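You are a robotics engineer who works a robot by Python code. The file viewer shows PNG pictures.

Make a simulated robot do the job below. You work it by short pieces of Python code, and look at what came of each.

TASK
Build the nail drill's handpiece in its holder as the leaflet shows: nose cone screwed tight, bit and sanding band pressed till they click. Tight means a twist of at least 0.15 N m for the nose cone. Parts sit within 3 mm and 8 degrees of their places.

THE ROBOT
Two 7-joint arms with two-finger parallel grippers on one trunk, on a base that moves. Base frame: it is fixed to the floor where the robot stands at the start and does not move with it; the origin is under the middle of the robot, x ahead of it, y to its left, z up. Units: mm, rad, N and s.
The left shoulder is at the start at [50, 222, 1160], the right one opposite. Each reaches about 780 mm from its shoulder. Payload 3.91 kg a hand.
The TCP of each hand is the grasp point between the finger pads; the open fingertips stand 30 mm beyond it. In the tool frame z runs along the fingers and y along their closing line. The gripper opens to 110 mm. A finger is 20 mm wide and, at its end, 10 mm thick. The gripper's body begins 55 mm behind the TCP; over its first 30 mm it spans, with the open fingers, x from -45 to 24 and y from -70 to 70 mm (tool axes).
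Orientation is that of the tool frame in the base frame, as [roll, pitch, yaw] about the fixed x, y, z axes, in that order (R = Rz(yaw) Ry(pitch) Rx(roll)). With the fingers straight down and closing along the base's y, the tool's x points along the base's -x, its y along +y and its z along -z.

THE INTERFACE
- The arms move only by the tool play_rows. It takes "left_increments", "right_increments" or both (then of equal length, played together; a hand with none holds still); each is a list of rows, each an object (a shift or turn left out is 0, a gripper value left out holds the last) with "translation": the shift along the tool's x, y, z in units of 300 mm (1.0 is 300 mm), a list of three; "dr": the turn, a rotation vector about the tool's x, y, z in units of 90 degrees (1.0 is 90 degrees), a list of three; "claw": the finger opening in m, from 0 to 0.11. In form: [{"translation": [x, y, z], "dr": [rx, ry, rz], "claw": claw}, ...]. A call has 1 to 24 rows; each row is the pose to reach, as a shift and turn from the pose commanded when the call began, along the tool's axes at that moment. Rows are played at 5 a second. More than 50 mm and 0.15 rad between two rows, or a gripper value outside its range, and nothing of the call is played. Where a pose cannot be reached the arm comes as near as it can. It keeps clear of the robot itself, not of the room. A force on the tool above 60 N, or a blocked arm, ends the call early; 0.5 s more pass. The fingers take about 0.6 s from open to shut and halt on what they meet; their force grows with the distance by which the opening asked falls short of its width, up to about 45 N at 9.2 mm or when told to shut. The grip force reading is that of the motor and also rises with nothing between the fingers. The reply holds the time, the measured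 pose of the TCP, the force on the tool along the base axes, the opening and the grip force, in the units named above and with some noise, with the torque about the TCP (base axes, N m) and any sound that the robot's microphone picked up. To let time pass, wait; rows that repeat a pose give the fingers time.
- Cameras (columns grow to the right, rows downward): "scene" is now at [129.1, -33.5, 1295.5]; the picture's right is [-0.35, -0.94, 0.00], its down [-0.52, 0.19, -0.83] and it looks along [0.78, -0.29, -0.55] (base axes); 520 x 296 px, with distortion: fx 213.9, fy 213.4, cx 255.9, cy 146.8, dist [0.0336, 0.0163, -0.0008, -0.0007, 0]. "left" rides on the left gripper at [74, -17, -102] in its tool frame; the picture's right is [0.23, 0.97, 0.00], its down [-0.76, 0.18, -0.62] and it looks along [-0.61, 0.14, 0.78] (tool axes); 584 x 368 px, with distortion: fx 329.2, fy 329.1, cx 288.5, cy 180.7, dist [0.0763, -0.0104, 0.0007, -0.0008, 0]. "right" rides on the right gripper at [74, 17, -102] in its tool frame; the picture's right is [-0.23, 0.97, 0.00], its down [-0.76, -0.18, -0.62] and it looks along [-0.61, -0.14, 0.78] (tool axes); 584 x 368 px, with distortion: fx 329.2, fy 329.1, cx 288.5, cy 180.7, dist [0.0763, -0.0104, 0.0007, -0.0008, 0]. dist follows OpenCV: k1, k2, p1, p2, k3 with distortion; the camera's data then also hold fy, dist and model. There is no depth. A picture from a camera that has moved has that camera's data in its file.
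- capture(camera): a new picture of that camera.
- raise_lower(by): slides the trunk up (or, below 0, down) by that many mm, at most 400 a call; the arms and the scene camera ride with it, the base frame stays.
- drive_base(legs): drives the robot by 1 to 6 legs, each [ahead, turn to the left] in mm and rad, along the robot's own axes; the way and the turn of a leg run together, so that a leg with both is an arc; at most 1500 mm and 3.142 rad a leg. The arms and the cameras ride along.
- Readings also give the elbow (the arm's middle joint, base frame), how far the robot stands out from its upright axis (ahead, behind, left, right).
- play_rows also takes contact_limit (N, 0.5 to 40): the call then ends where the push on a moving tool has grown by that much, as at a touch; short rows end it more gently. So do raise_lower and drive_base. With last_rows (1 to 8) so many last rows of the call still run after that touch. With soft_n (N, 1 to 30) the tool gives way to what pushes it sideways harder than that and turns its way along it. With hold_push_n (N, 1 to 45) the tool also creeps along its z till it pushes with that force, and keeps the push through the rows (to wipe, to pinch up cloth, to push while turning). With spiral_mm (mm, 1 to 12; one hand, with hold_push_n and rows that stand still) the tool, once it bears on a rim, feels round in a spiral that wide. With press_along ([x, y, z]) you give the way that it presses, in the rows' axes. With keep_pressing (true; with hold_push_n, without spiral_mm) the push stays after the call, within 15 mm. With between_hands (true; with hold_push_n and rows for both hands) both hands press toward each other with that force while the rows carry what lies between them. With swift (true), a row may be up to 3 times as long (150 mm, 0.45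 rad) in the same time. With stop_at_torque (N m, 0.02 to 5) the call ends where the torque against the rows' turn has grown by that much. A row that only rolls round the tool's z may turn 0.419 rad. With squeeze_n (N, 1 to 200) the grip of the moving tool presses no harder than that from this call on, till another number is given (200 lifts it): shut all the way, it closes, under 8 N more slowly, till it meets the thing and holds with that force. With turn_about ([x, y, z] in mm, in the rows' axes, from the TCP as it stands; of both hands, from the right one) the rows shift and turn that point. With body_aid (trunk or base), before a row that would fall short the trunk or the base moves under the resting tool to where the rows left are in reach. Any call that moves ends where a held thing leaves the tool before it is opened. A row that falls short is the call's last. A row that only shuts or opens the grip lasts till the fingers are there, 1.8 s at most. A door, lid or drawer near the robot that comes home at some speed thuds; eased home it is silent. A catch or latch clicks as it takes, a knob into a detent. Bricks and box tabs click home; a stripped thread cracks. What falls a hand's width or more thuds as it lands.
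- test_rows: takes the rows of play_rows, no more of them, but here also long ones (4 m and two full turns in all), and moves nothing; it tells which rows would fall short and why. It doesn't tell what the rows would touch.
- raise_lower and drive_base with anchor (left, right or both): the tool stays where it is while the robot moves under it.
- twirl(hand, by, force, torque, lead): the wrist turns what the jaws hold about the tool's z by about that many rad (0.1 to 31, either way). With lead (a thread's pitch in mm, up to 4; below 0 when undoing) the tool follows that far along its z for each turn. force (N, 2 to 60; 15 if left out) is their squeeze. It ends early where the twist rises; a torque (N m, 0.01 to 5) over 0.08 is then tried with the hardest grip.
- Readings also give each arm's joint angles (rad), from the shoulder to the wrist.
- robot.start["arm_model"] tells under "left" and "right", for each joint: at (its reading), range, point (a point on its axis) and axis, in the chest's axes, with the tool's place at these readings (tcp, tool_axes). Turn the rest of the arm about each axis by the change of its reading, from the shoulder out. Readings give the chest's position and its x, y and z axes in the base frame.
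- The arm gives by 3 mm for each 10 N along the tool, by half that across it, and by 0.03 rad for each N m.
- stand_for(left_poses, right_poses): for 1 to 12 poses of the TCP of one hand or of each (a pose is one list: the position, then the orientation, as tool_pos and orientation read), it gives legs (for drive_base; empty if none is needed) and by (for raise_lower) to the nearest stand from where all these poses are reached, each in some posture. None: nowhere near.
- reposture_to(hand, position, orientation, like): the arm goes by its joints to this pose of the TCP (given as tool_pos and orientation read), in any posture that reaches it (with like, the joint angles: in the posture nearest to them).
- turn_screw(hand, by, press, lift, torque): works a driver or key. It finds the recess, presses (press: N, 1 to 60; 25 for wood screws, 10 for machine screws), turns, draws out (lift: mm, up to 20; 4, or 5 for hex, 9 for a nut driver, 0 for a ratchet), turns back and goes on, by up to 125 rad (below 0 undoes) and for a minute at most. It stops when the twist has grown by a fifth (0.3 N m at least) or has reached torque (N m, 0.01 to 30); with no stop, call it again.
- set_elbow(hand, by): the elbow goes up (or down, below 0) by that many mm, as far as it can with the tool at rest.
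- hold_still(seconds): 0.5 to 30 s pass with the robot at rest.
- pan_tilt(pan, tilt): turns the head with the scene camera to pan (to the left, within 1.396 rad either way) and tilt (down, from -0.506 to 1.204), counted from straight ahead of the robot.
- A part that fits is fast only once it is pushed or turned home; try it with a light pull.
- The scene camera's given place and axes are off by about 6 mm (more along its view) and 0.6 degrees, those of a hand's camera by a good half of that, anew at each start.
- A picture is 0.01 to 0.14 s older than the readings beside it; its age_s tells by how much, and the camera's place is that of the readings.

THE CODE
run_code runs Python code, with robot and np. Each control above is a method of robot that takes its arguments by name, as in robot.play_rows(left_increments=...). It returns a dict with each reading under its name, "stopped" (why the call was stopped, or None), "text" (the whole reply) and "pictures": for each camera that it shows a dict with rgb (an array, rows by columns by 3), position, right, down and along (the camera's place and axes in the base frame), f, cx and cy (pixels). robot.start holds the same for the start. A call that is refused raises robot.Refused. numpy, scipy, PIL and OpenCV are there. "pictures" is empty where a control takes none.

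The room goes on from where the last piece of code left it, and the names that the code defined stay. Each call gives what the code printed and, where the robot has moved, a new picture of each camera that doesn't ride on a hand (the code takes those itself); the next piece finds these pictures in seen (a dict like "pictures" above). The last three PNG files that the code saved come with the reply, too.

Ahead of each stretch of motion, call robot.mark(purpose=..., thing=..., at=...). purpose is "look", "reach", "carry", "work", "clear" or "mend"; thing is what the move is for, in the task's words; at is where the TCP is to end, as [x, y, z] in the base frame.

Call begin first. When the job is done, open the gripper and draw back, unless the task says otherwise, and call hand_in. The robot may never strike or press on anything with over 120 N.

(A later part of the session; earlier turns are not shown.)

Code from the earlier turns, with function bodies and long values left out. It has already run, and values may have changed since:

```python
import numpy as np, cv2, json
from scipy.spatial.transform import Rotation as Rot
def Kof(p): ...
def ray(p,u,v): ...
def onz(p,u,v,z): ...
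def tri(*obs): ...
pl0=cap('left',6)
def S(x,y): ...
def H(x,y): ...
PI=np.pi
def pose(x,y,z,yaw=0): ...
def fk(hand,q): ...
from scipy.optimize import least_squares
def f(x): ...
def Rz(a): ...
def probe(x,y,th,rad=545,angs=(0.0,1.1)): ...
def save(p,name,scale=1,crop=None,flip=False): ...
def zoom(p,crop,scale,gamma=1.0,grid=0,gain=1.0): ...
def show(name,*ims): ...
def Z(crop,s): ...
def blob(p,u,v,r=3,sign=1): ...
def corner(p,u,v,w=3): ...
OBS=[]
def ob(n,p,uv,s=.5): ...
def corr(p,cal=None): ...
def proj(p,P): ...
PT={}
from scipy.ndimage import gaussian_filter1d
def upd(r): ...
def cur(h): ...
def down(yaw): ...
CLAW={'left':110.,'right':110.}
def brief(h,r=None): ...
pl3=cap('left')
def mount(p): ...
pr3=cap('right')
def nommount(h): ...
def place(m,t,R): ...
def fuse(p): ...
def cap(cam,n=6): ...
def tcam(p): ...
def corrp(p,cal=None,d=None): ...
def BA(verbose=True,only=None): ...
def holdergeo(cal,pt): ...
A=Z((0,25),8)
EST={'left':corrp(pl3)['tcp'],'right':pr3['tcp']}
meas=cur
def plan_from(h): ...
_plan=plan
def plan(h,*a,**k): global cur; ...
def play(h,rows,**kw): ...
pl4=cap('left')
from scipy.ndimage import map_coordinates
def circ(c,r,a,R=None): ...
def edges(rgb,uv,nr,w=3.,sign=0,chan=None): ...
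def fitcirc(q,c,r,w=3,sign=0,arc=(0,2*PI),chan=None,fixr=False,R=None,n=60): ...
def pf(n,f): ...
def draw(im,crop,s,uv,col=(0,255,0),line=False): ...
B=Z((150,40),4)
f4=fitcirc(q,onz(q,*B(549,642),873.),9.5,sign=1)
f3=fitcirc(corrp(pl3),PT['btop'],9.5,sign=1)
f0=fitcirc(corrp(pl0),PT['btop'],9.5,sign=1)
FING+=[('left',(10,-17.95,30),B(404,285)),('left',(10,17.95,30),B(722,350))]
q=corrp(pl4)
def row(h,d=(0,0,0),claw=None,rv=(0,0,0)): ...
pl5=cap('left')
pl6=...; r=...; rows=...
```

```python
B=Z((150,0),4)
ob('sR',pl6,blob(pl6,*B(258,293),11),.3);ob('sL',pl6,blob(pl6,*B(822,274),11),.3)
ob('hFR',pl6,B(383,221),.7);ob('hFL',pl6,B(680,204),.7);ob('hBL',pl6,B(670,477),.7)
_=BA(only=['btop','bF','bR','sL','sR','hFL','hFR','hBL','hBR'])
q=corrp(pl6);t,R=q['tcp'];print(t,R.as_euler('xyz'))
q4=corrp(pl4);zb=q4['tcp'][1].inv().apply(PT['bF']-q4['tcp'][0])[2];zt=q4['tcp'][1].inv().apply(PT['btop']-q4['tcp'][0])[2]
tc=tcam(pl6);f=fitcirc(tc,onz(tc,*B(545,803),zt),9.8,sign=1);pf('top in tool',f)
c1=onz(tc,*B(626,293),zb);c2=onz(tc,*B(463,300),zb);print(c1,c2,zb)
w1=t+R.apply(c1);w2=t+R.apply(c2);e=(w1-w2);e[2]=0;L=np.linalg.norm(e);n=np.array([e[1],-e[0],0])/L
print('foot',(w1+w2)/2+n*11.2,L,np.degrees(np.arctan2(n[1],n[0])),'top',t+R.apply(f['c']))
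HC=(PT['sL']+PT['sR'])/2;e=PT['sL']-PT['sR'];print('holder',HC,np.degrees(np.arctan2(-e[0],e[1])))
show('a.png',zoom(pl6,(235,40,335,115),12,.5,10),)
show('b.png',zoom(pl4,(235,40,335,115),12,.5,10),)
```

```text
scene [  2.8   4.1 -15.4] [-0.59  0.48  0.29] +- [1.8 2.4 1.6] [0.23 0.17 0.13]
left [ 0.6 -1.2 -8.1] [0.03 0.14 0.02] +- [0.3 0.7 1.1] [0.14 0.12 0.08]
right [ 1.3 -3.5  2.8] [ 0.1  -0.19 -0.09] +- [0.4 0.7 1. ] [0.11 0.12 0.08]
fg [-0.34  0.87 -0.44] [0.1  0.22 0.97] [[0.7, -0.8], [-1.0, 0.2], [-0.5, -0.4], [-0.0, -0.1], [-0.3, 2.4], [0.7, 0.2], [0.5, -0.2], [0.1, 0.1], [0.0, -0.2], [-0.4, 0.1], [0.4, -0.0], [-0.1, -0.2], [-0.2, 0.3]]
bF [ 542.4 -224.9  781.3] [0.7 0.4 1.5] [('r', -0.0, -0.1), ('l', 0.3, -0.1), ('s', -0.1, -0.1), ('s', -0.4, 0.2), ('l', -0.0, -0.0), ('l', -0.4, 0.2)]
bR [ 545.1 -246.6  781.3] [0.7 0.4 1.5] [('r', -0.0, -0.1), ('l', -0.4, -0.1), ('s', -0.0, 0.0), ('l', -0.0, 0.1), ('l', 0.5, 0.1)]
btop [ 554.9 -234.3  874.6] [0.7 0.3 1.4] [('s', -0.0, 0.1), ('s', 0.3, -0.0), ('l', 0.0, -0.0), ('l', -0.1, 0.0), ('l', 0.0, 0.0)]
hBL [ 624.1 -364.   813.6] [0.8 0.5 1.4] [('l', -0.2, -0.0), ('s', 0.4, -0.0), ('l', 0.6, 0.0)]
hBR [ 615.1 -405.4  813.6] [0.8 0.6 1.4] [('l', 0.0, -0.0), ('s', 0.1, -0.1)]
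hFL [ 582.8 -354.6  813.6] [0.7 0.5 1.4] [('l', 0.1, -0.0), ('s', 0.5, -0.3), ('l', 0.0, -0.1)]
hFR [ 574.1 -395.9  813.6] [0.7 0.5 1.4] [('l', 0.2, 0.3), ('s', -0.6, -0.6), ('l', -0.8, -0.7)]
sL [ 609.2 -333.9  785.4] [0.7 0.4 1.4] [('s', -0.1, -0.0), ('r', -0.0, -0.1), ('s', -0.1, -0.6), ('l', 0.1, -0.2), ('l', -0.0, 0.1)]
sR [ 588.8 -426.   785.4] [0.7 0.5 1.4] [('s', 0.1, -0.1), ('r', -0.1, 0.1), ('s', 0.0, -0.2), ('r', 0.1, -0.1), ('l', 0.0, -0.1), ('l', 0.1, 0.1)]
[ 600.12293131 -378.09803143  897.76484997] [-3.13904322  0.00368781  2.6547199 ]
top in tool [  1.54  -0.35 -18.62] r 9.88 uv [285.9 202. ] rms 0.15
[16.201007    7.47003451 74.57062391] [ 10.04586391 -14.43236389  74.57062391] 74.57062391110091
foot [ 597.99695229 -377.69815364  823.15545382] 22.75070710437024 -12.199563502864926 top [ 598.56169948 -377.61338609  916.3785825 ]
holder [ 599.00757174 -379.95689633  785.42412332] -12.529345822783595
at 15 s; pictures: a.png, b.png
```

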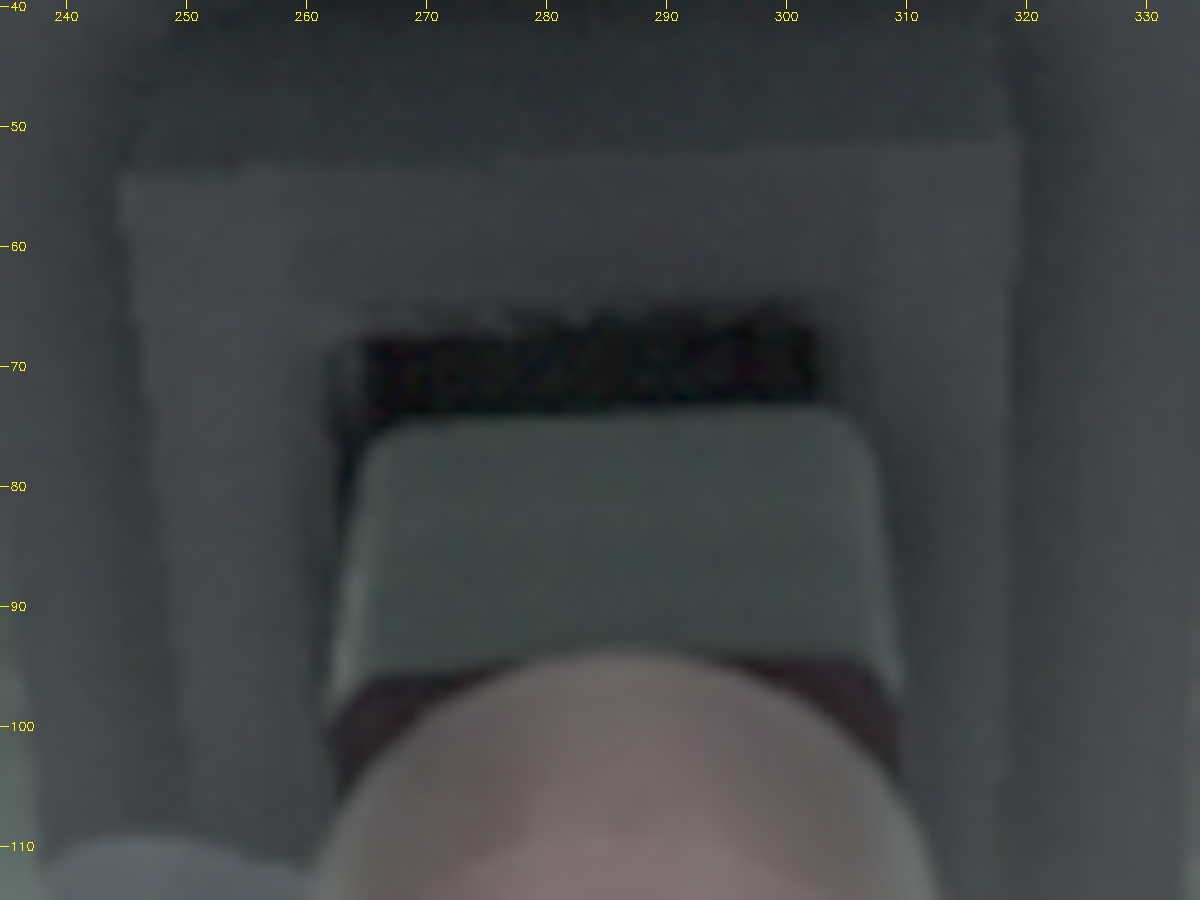

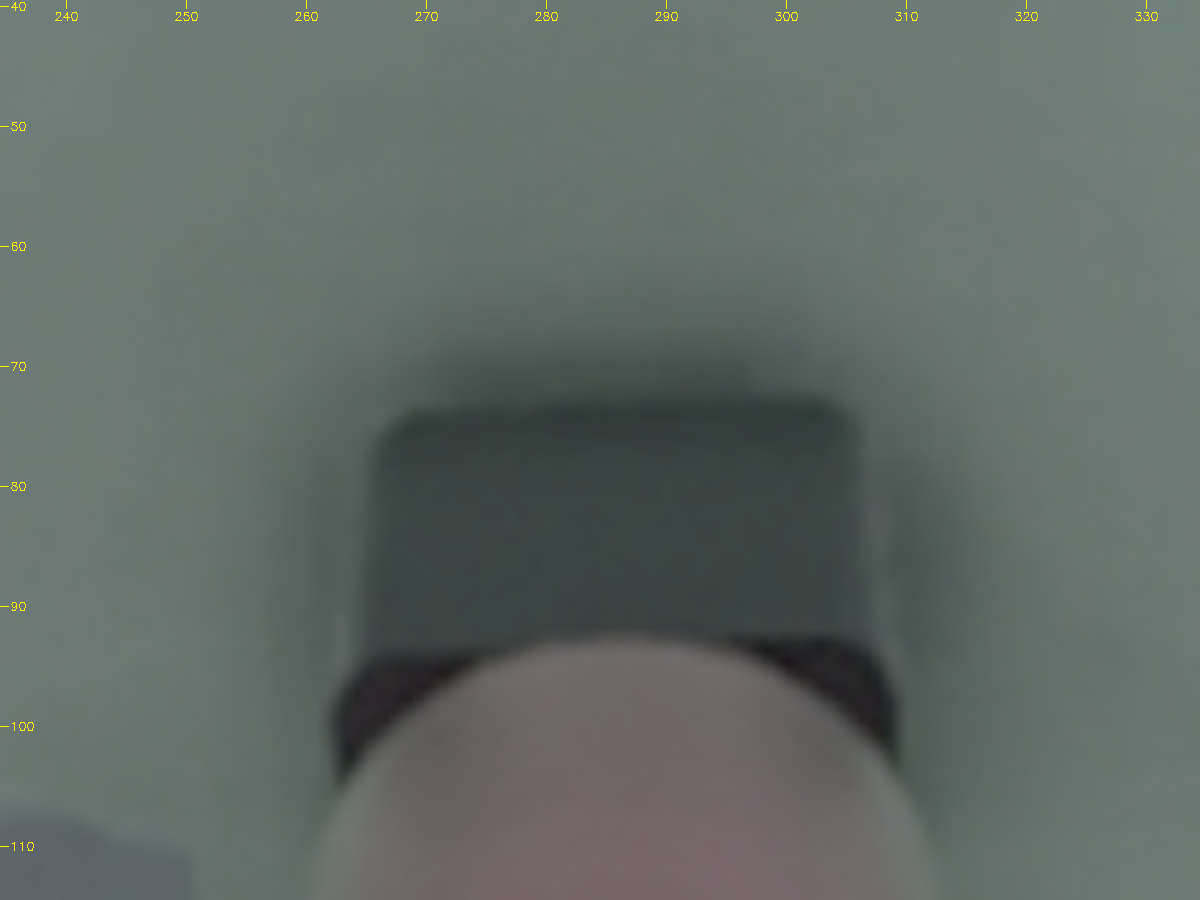

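```python
d=np.array([0.6,-2.3,0])
rows=[row('left',d+[0,0,-z],rv=(0.002,0.002,-0.005)) for z in (2,6,11,16,21,26,30,33,35,37,39,41,43)]
r=play('left',rows,contact_limit=7)
pl7=cap('left')
show('a.png',zoom(pl7,(150,0,430,260),4,.55,20))
```

```text
t 16.7 stop stopped in row 5 (left hand): the force on the tool changed by as much as was asked; the commanded pose now lies on the row's line, as far along as the tool got pos [601.6, -380.1, 886.9] ori [-3.14, 0.005, 2.646] F [-0.4, 1.4, -0.1] T [0.05, -0.01, 0.0] gap 26.1 grip 26.3 q [1.548, 0.021, -1.824, 1.534, -1.585, 1.314, -2.192]
  >> ["left joints allow a turn about the tool's z of: [0.698, -5.236]", "stopped in row 5 (left hand): the force on the tool changed by as much as was asked; the commanded pose now lies on the row's line, as far along as the tool got"]
  meas-est [0. 0. 0.] [0. 0. 0.]
at 17 s; pictures: scene, a.png
```

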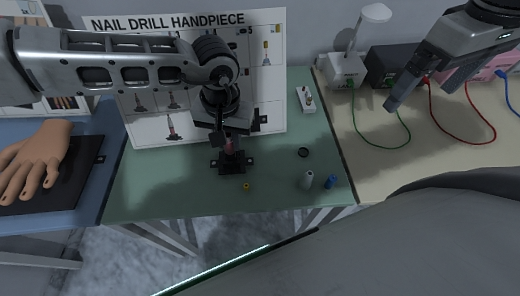

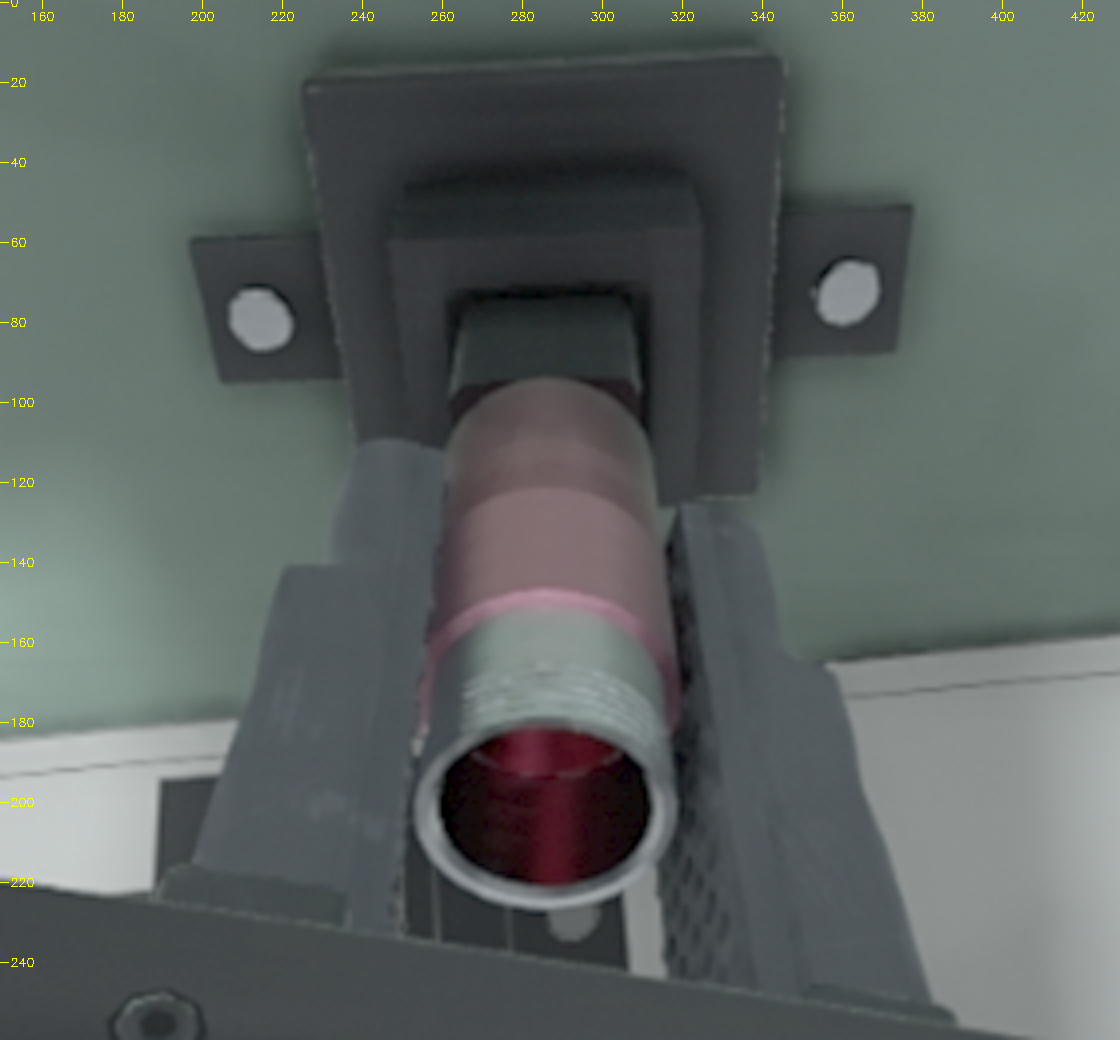

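```python
ob('sR',pl7,blob(pl7,*B(261,318),11),.3);ob('sL',pl7,blob(pl7,*B(849,292),11),.3)
ob('hFR',pl7,B(388,241),.7);ob('hFL',pl7,B(702,222),.7);ob('hBL',pl7,B(692,500),.9)
_=BA(only=['sL','sR','hFL','hFR','hBL','hBR'])
q=corrp(pl7);t,R=q['tcp'];print(t,R.as_euler('xyz'))
w1=t+R.apply(c1);w2=t+R.apply(c2);e=(w1-w2);e[2]=0;L=np.linalg.norm(e);n=np.array([e[1],-e[0],0])/L
print('foot',(w1+w2)/2+n*12,L,np.degrees(np.arctan2(n[1],n[0])),'top',t+R.apply(f['c']))
HC=(PT['sL']+PT['sR'])/2;e=PT['sL']-PT['sR'];print('holder',HC,np.degrees(np.arctan2(-e[0],e[1])))
show('a.png',zoom(pl7,(235,40,335,115),12,.5,10),)
```

```text
scene [  2.9   3.9 -15.6] [-0.59  0.48  0.27] +- [1.8 2.4 1.6] [0.23 0.17 0.13]
left [ 0.6 -1.1 -8.2] [0.03 0.12 0.01] +- [0.3 0.7 1.1] [0.14 0.11 0.08]
right [ 1.4 -3.6  2.7] [ 0.07 -0.22 -0.09] +- [0.4 0.7 1. ] [0.11 0.12 0.08]
fg [-0.34  0.89 -0.44] [0.1  0.22 0.97] [[0.7, -0.8], [-1.0, 0.3], [-0.5, -0.4], [0.0, -0.2], [-0.3, 2.4], [0.7, 0.2], [0.5, -0.2], [0.1, 0.1], [0.0, -0.2], [-0.4, 0.1], [0.4, -0.0], [-0.1, -0.3], [-0.2, 0.3]]
hBL [ 624.2 -364.2  813.4] [0.7 0.5 1.4] [('l', -0.2, -0.2), ('s', 0.4, 0.0), ('l', 0.5, -0.2), ('l', 0.4, 1.1)]
hBR [ 615.3 -405.7  813.4] [0.8 0.6 1.4] [('l', 0.1, -0.0), ('s', 0.2, -0.1)]
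hFL [ 583.  -354.8  813.4] [0.6 0.4 1.4] [('l', 0.0, -0.0), ('s', 0.5, -0.3), ('l', -0.1, -0.1), ('l', 0.2, 0.1)]
hFR [ 574.3 -396.2  813.4] [0.6 0.5 1.4] [('l', 0.3, 0.4), ('s', -0.5, -0.6), ('l', -0.8, -0.7), ('l', -0.1, -0.0)]
sL [ 609.4 -334.1  785.4] [0.6 0.4 1.4] [('s', -0.1, -0.0), ('r', -0.0, -0.1), ('s', -0.1, -0.6), ('l', 0.1, -0.1), ('l', -0.0, 0.1), ('l', -0.1, -0.1)]
sR [ 589.  -426.3  785.4] [0.6 0.5 1.4] [('s', 0.1, -0.2), ('r', -0.2, 0.1), ('s', 0.0, -0.2), ('r', 0.1, -0.1), ('l', -0.0, -0.0), ('l', 0.0, 0.1), ('l', 0.0, -0.1)]
[ 600.46662985 -380.87638177  886.83921898] [-3.13929381  0.00359817  2.64609786]
foot [ 599.12763081 -380.6143517   812.23005717] 22.750727153180833 -12.693514222265529 top [ 598.90888424 -380.38319163  905.45301915]
holder [ 599.21190871 -380.19645307  785.44594545] -12.494491432886099
at 17 s; pictures: a.png
```

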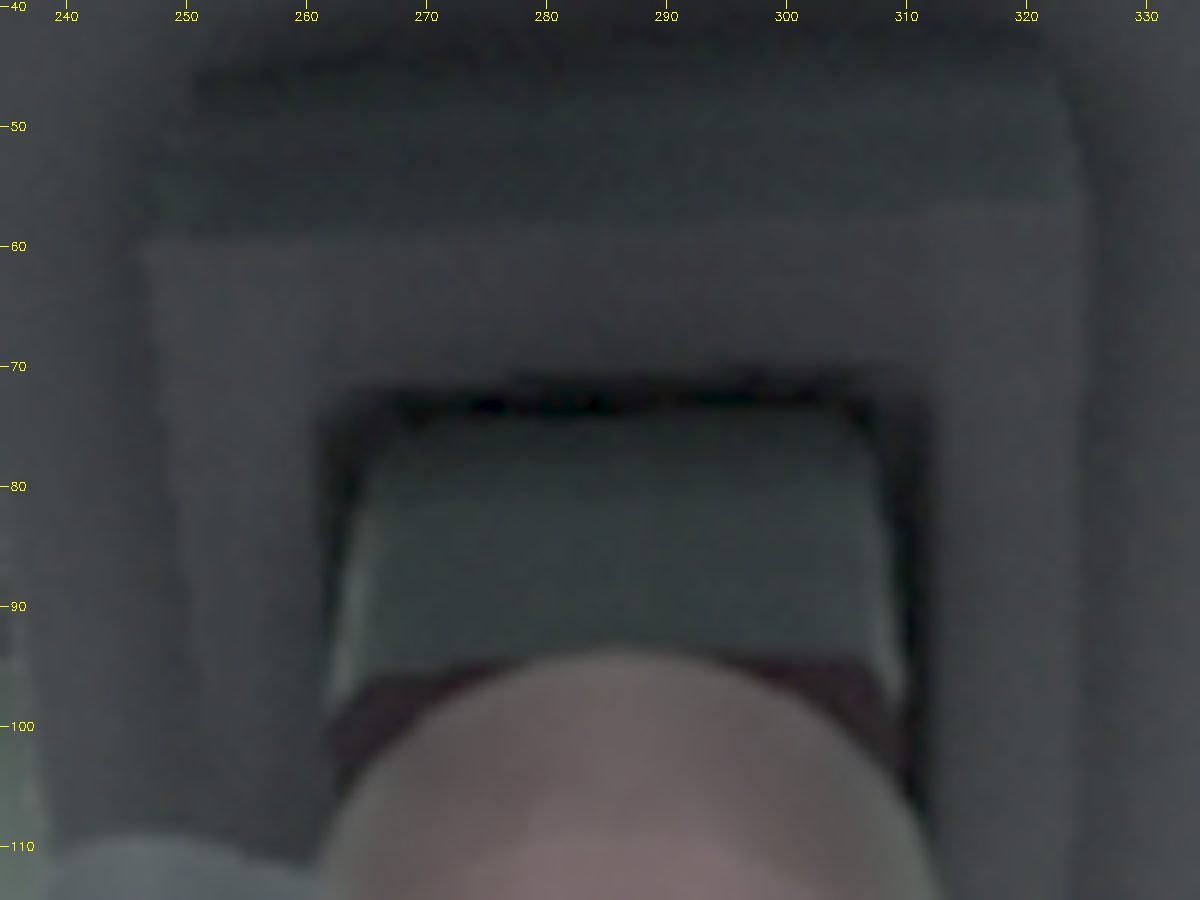

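```python
EST['left']=corrp(pl7)['tcp']
d=np.array([0.0,0.65,0])
rows=[row('left',d+[0,0,-z]) for z in (0,2,5,9,13,17,21,24,26,28,30,32)]
r=play('left',rows,contact_limit=9)
pl8=cap('left')
show('a.png',zoom(pl8,(150,0,430,260),4,.55,20))
```

```text
t 19.4 stop stopped in row 11 (left hand): the force on the tool changed by as much as was asked; the commanded pose now lies on the row's line, as far along as the tool got pos [599.7, -379.5, 863.6] ori [3.141, -0.002, 2.646] F [0.5, 0.2, 0.3] T [0.02, 0.02, 0.04] gap 26.1 grip 26.8 q [1.508, 0.009, -1.854, 1.504, -1.616, 1.285, -2.199]
  >> ["left joints allow a turn about the tool's z of: [0.698, -5.236]", "stopped in row 11 (left hand): the force on the tool changed by as much as was asked; the commanded pose now lies on the row's line, as far along as the tool got"]
  meas-est [0. 0. 0.] [0. 0. 0.]
at 19 s; pictures: scene, a.png
```

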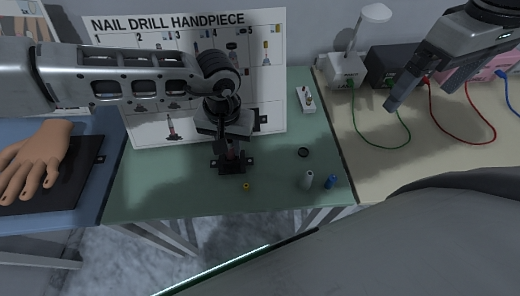

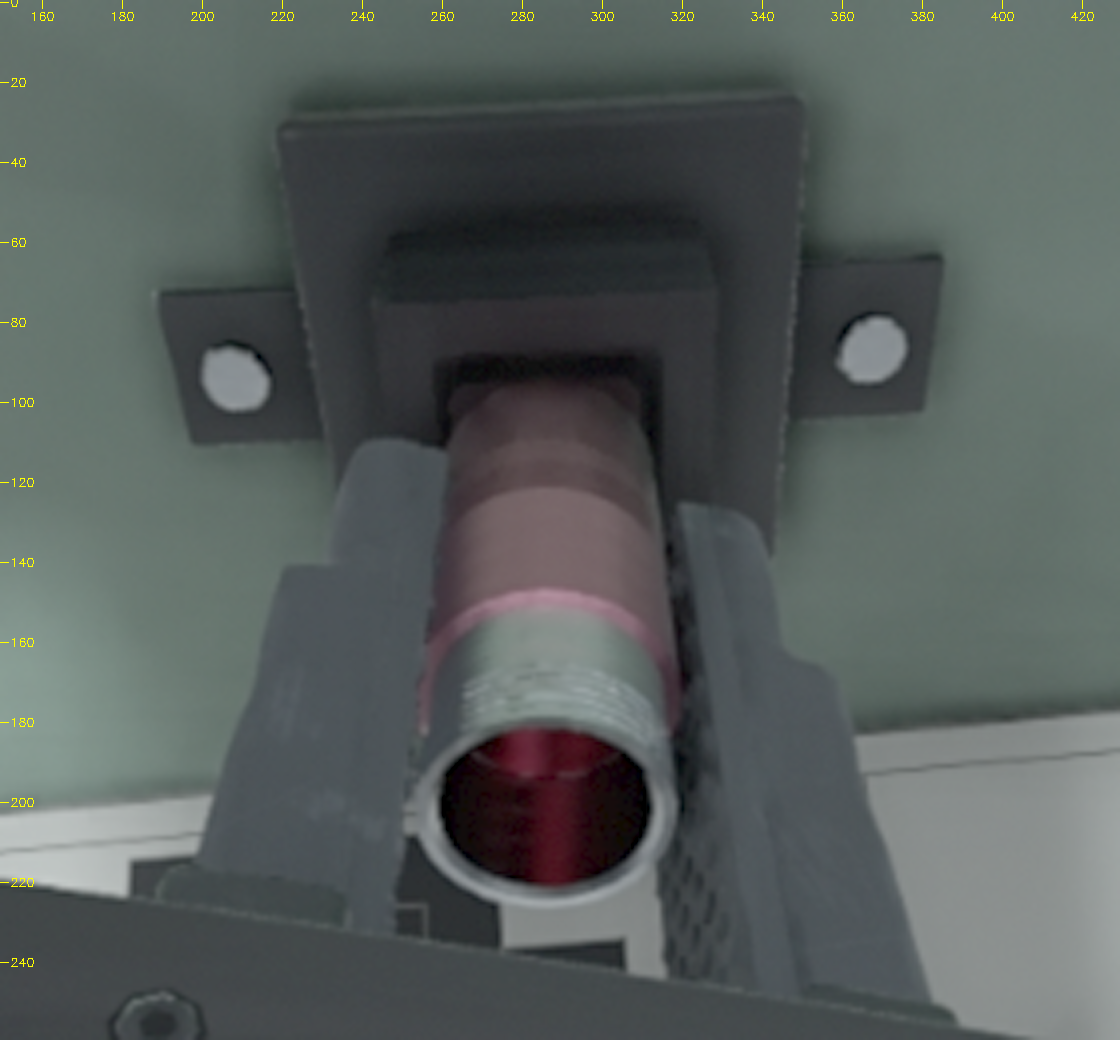

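```python
EST['left']=pl8['tcp']
az=np.radians(-85);el=np.radians(12)
zt=np.array([np.cos(az)*np.cos(el),np.sin(az)*np.cos(el),-np.sin(el)]);xt=np.array([np.sin(az),-np.cos(az),0]);Robs=Rot.from_matrix(np.stack([xt,np.cross(zt,xt),zt],1))
Pobs=np.array([599,-380,925])-158*zt;print(Pobs,xt)
t0=EST['left'][0]
rows=[row('left',claw=48)]+plan('left',[t0+[0,0,72],Pobs+[5,-60,5],Pobs],Robs,rspan=(.27,1),blend=20)
print(len(rows),robot.test_rows(left_increments=rows)['text'])
for w in rows:
    t,R=EST['left'];tt=t+R.apply(np.array(w['translation'])*300);RR=R*Rot.from_rotvec(np.array(w['dr'])*PI/2)
    print(tt.round(),(tt+RR.apply([0,-30,30])).round(),(tt+RR.apply([0,30,30])).round(),(tt+RR.apply([0,75,-55])).round())
```

```text
[ 585.53031346 -226.0407783   957.85004715] [-0.9961947  -0.08715574  0.        ]
16 every row is in reach
[ 600. -381.  864.] [ 586. -407.  834.] [ 614. -354.  834.] [ 636. -315.  919.]
[ 600. -381.  879.] [ 586. -407.  849.] [ 614. -354.  849.] [ 636. -315.  934.]
[ 600. -381.  909.] [ 586. -407.  879.] [ 614. -354.  879.] [ 636. -315.  964.]
[ 600. -377.  932.] [ 586. -406.  904.] [ 613. -353.  900.] [ 634. -307.  982.]
[ 599. -367.  939.] [ 585. -400.  915.] [ 610. -346.  904.] [ 631. -290.  980.]
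[ 597. -354.  943.] [ 585. -389.  924.] [ 607. -336.  906.] [ 628. -272.  974.]
[ 596. -340.  947.] [ 585. -378.  932.] [ 604. -327.  908.] [ 623. -254.  968.]
[ 595. -326.  951.] [ 584. -366.  941.] [ 601. -317.  910.] [ 619. -237.  961.]
[ 593. -313.  955.] [ 585. -354.  950.] [ 599. -308.  913.] [ 613. -222.  954.]
[ 592. -299.  959.] [ 585. -341.  958.] [ 596. -299.  917.] [ 608. -208.  947.]
[ 590. -285.  962.] [ 585. -327.  966.] [ 594. -289.  920.] [ 603. -196.  938.]
[ 589. -271.  961.] [ 586. -312.  971.] [ 592. -280.  920.] [ 597. -184.  928.]
[ 588. -256.  960.] [ 587. -296.  974.] [ 590. -270.  920.] [ 591. -174.  917.]
[ 587. -242.  959.] [ 588. -280.  978.] [ 589. -260.  921.] [ 586. -165.  907.]
[ 586. -231.  958.] [ 588. -268.  980.] [ 588. -253.  922.] [ 582. -160.  899.]
[ 586. -226.  958.] [ 589. -261.  981.] [ 588. -249.  922.] [ 579. -157.  896.]
at 19 s; pictures: scene
```

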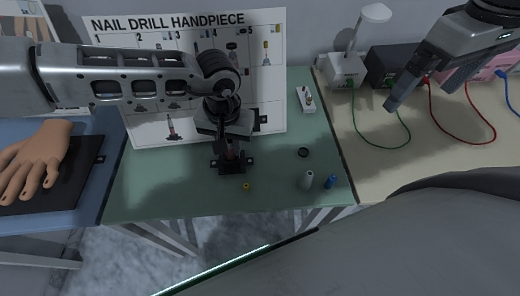

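```python
robot.mark(purpose='clear',thing='handpiece body',at=Pobs.tolist())
r=play('left',rows)
rows=plan('right',[[468.5,-596,945],[468.3,-592,884]],down(0.35),claw=42,blend=25,rspan=(0,.85))
tt=robot.test_rows(right_increments=rows)['text'];print(tt)
if 'every row' in tt:
    robot.mark(purpose='reach',thing='motor',at=[468.3,-592,841])
    r=play('right',rows)
pl9=cap('left');pr9=cap('right');ps9=cap('scene',8)
show('a.png',np.rot90(zoom(pl9,(0,0,584,260),2.5,.7),1))
show('b.png',zoom(pr9,(0,0,584,368),2.5,.7,50))
```

```text
t 23.2 stop None pos [586.2, -226.6, 958.7] ori [-1.781, -0.001, -3.053] F [-0.4, 0.7, 0.6] T [0.04, 0.0, 0.0] gap 47.8 grip 0.1 q [0.62, 0.99, -0.953, 1.918, -0.766, 0.782, -2.998]
  >> ["left joints allow a turn about the tool's z of: [0.175, -6.283]"]
  meas-est [ 0.7 -0.6  0.8] [0.0007 0.0011 0.0013]
right hand would fall short: row 4, 5, 6, 7 (row 4: joint 4 at its end (1 is at the shoulder); short by 36.0 mm and 0.052 rad; the last pose is in reach with the trunk moved by 50.0 mm; with body_aid the robot looks for a place from which the rows are in reach)
at 23 s; pictures: scene, a.png, b.png
```

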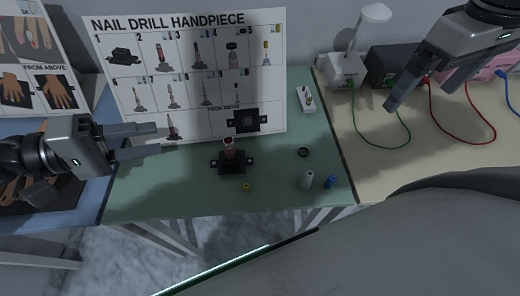

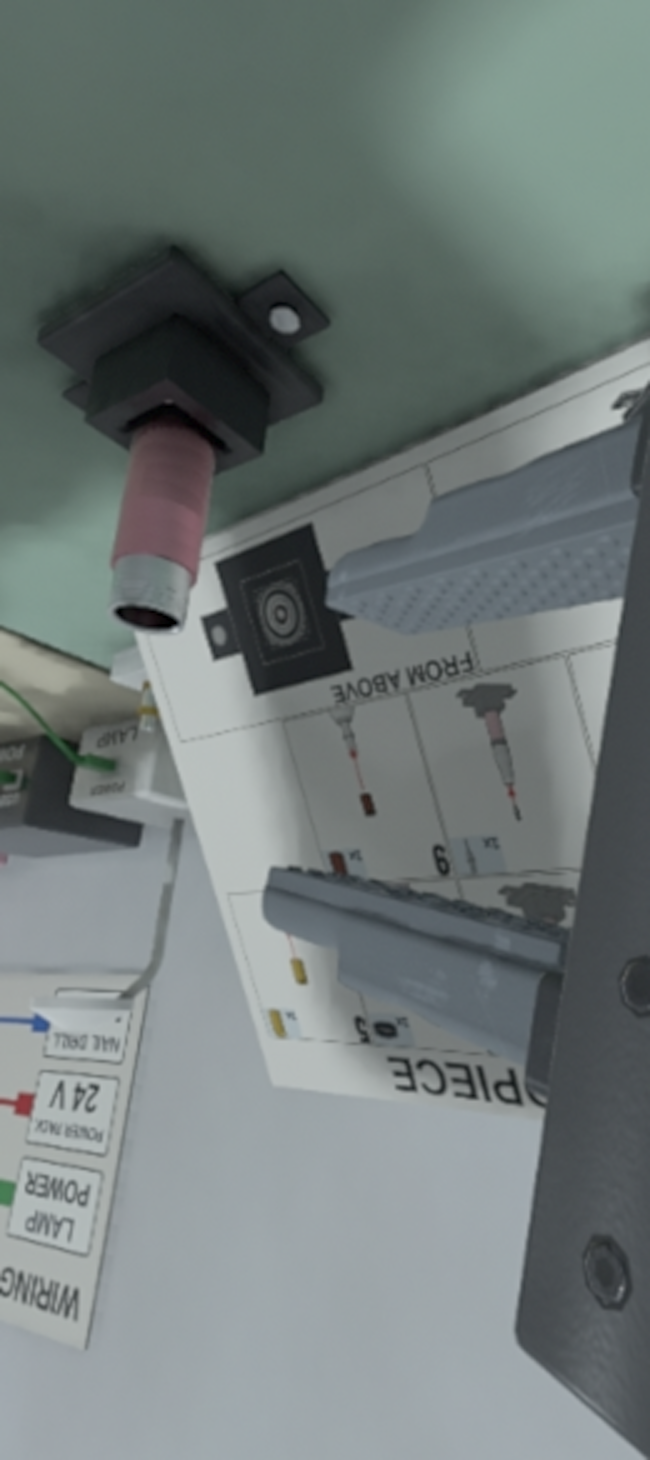

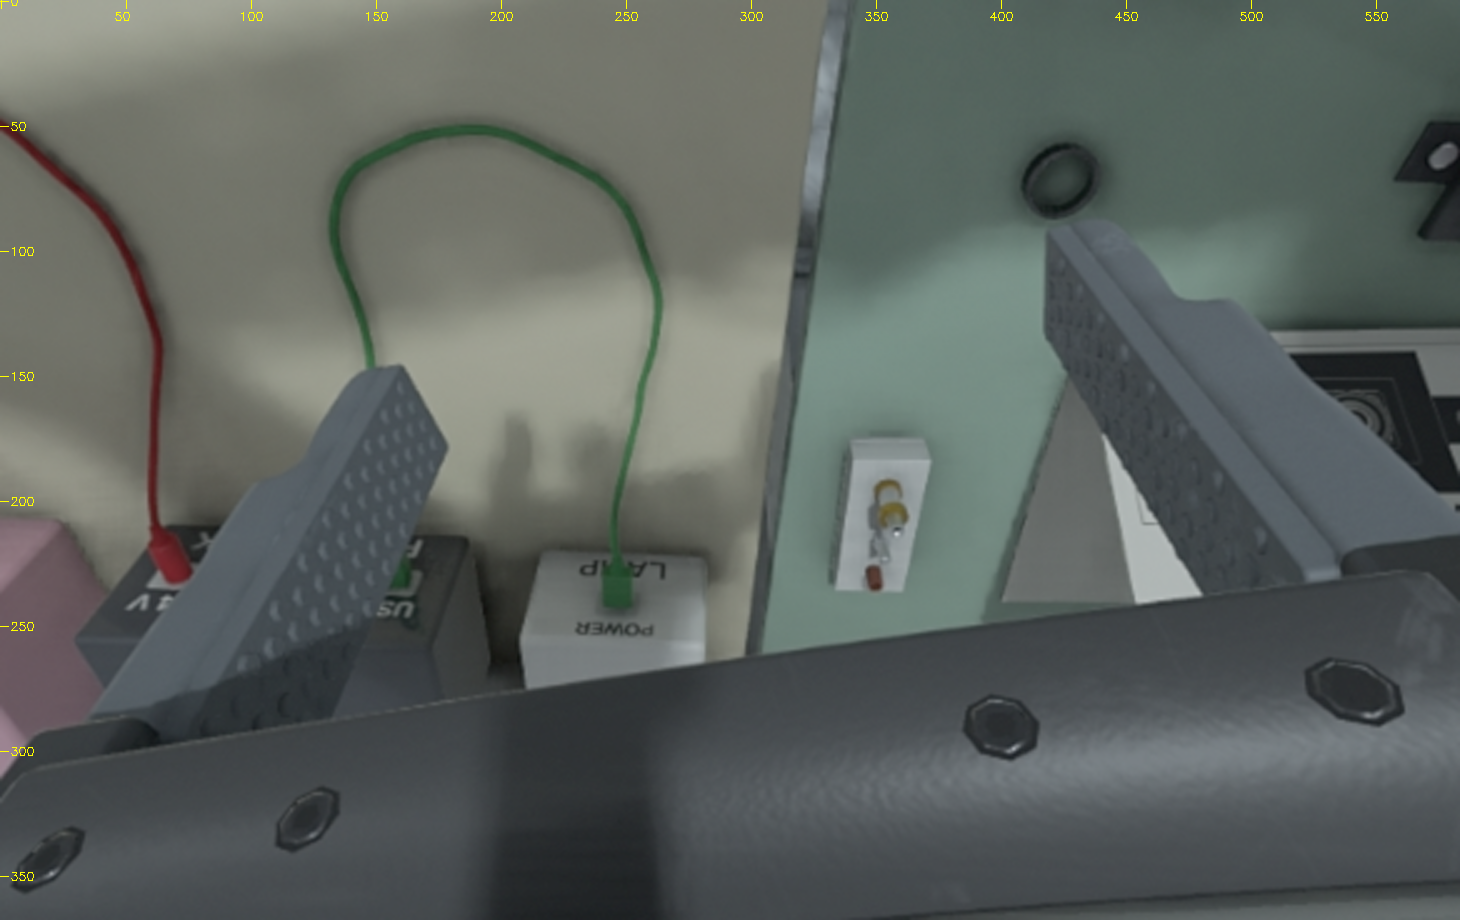

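```python
robot.mark(purpose='reach',thing='motor',at=[468.3,-592,841])
r=upd(robot.raise_lower(by=68,anchor='both'));brief('left');brief('right');print(r['chest position'])
pl9=cap('left');pr9=cap('right');EST['left']=pl9['tcp'];EST['right']=pr9['tcp']
rows=plan('right',[[492,-640,925],[468.3,-592,880]],down(0.35),claw=42,blend=40,rspan=(0,.95))
tt=robot.test_rows(right_increments=rows)['text'];print(tt)
if 'every row' in tt:
    r=play('right',rows)
    pr10=cap('right');ps10=cap('scene',8)
    show('b.png',zoom(pr10,(0,0,584,368),2.5,.7,50))
```

```text
t 24.9 stop None pos [586.0, -226.3, 958.6] ori [-1.783, -0.002, -3.055] F [0.7, -0.6, -0.1] T [0.0, -0.01, -0.01] gap 47.8 grip 0.0 q [0.272, 0.738, -0.595, 1.761, -1.063, 1.007, -3.007]
t 24.9 stop None pos [497.4, -703.4, 1035.0] ori [3.141, -0.001, -3.069] F [-1.4, -0.9, -0.6] T [0.0, 0.03, 0.02] gap 110.2 grip 0.0 q [0.721, 1.89, -0.873, 2.347, -1.485, 1.316, -2.606]
[212.0, -338.9, 1230.1]
every row is in reach
t 26.7 stop None pos [468.6, -592.6, 881.2] ori [-3.133, -0.002, -2.793] F [0.5, -0.4, 0.2] T [-0.02, 0.0, -0.01] gap 43.0 grip 0.0 q [0.431, 1.33, -1.101, 2.402, -2.225, 1.33, -2.323]
  >> ["right joints allow a turn about the tool's z of: [6.109, -0.698]"]
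  meas-est [ 0.3 -0.6  1.2] [-0.0088 -0.0011 -0.0014]
at 27 s; pictures: scene, b.png
```

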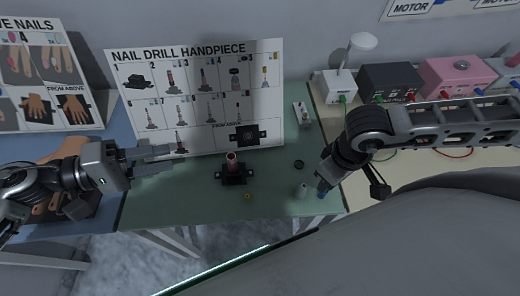

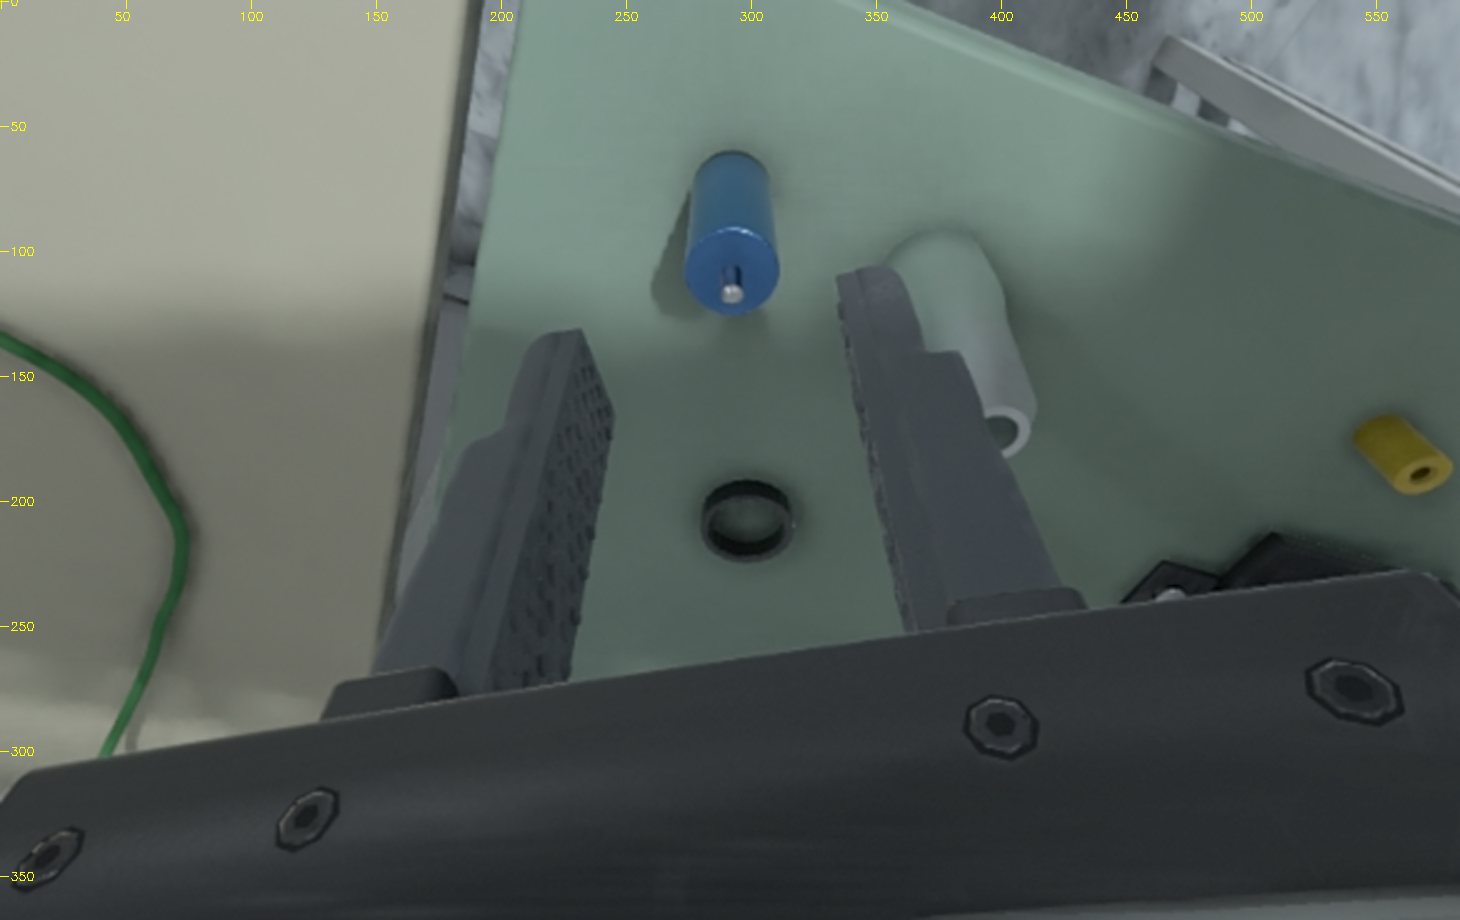

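```python
show('a.png',zoom(pr10,(210,50,430,235),6,.7,10))
show('b.png',zoom(pr10,(530,155,584,205),10,.7,10),zoom(pl9,(250,0,500,150),4,.7,20))
show('c.png',zoom(ps10,(200,90,340,210),8,.7,10))
```

```text
at 27 s; pictures: a.png, b.png, c.png
```

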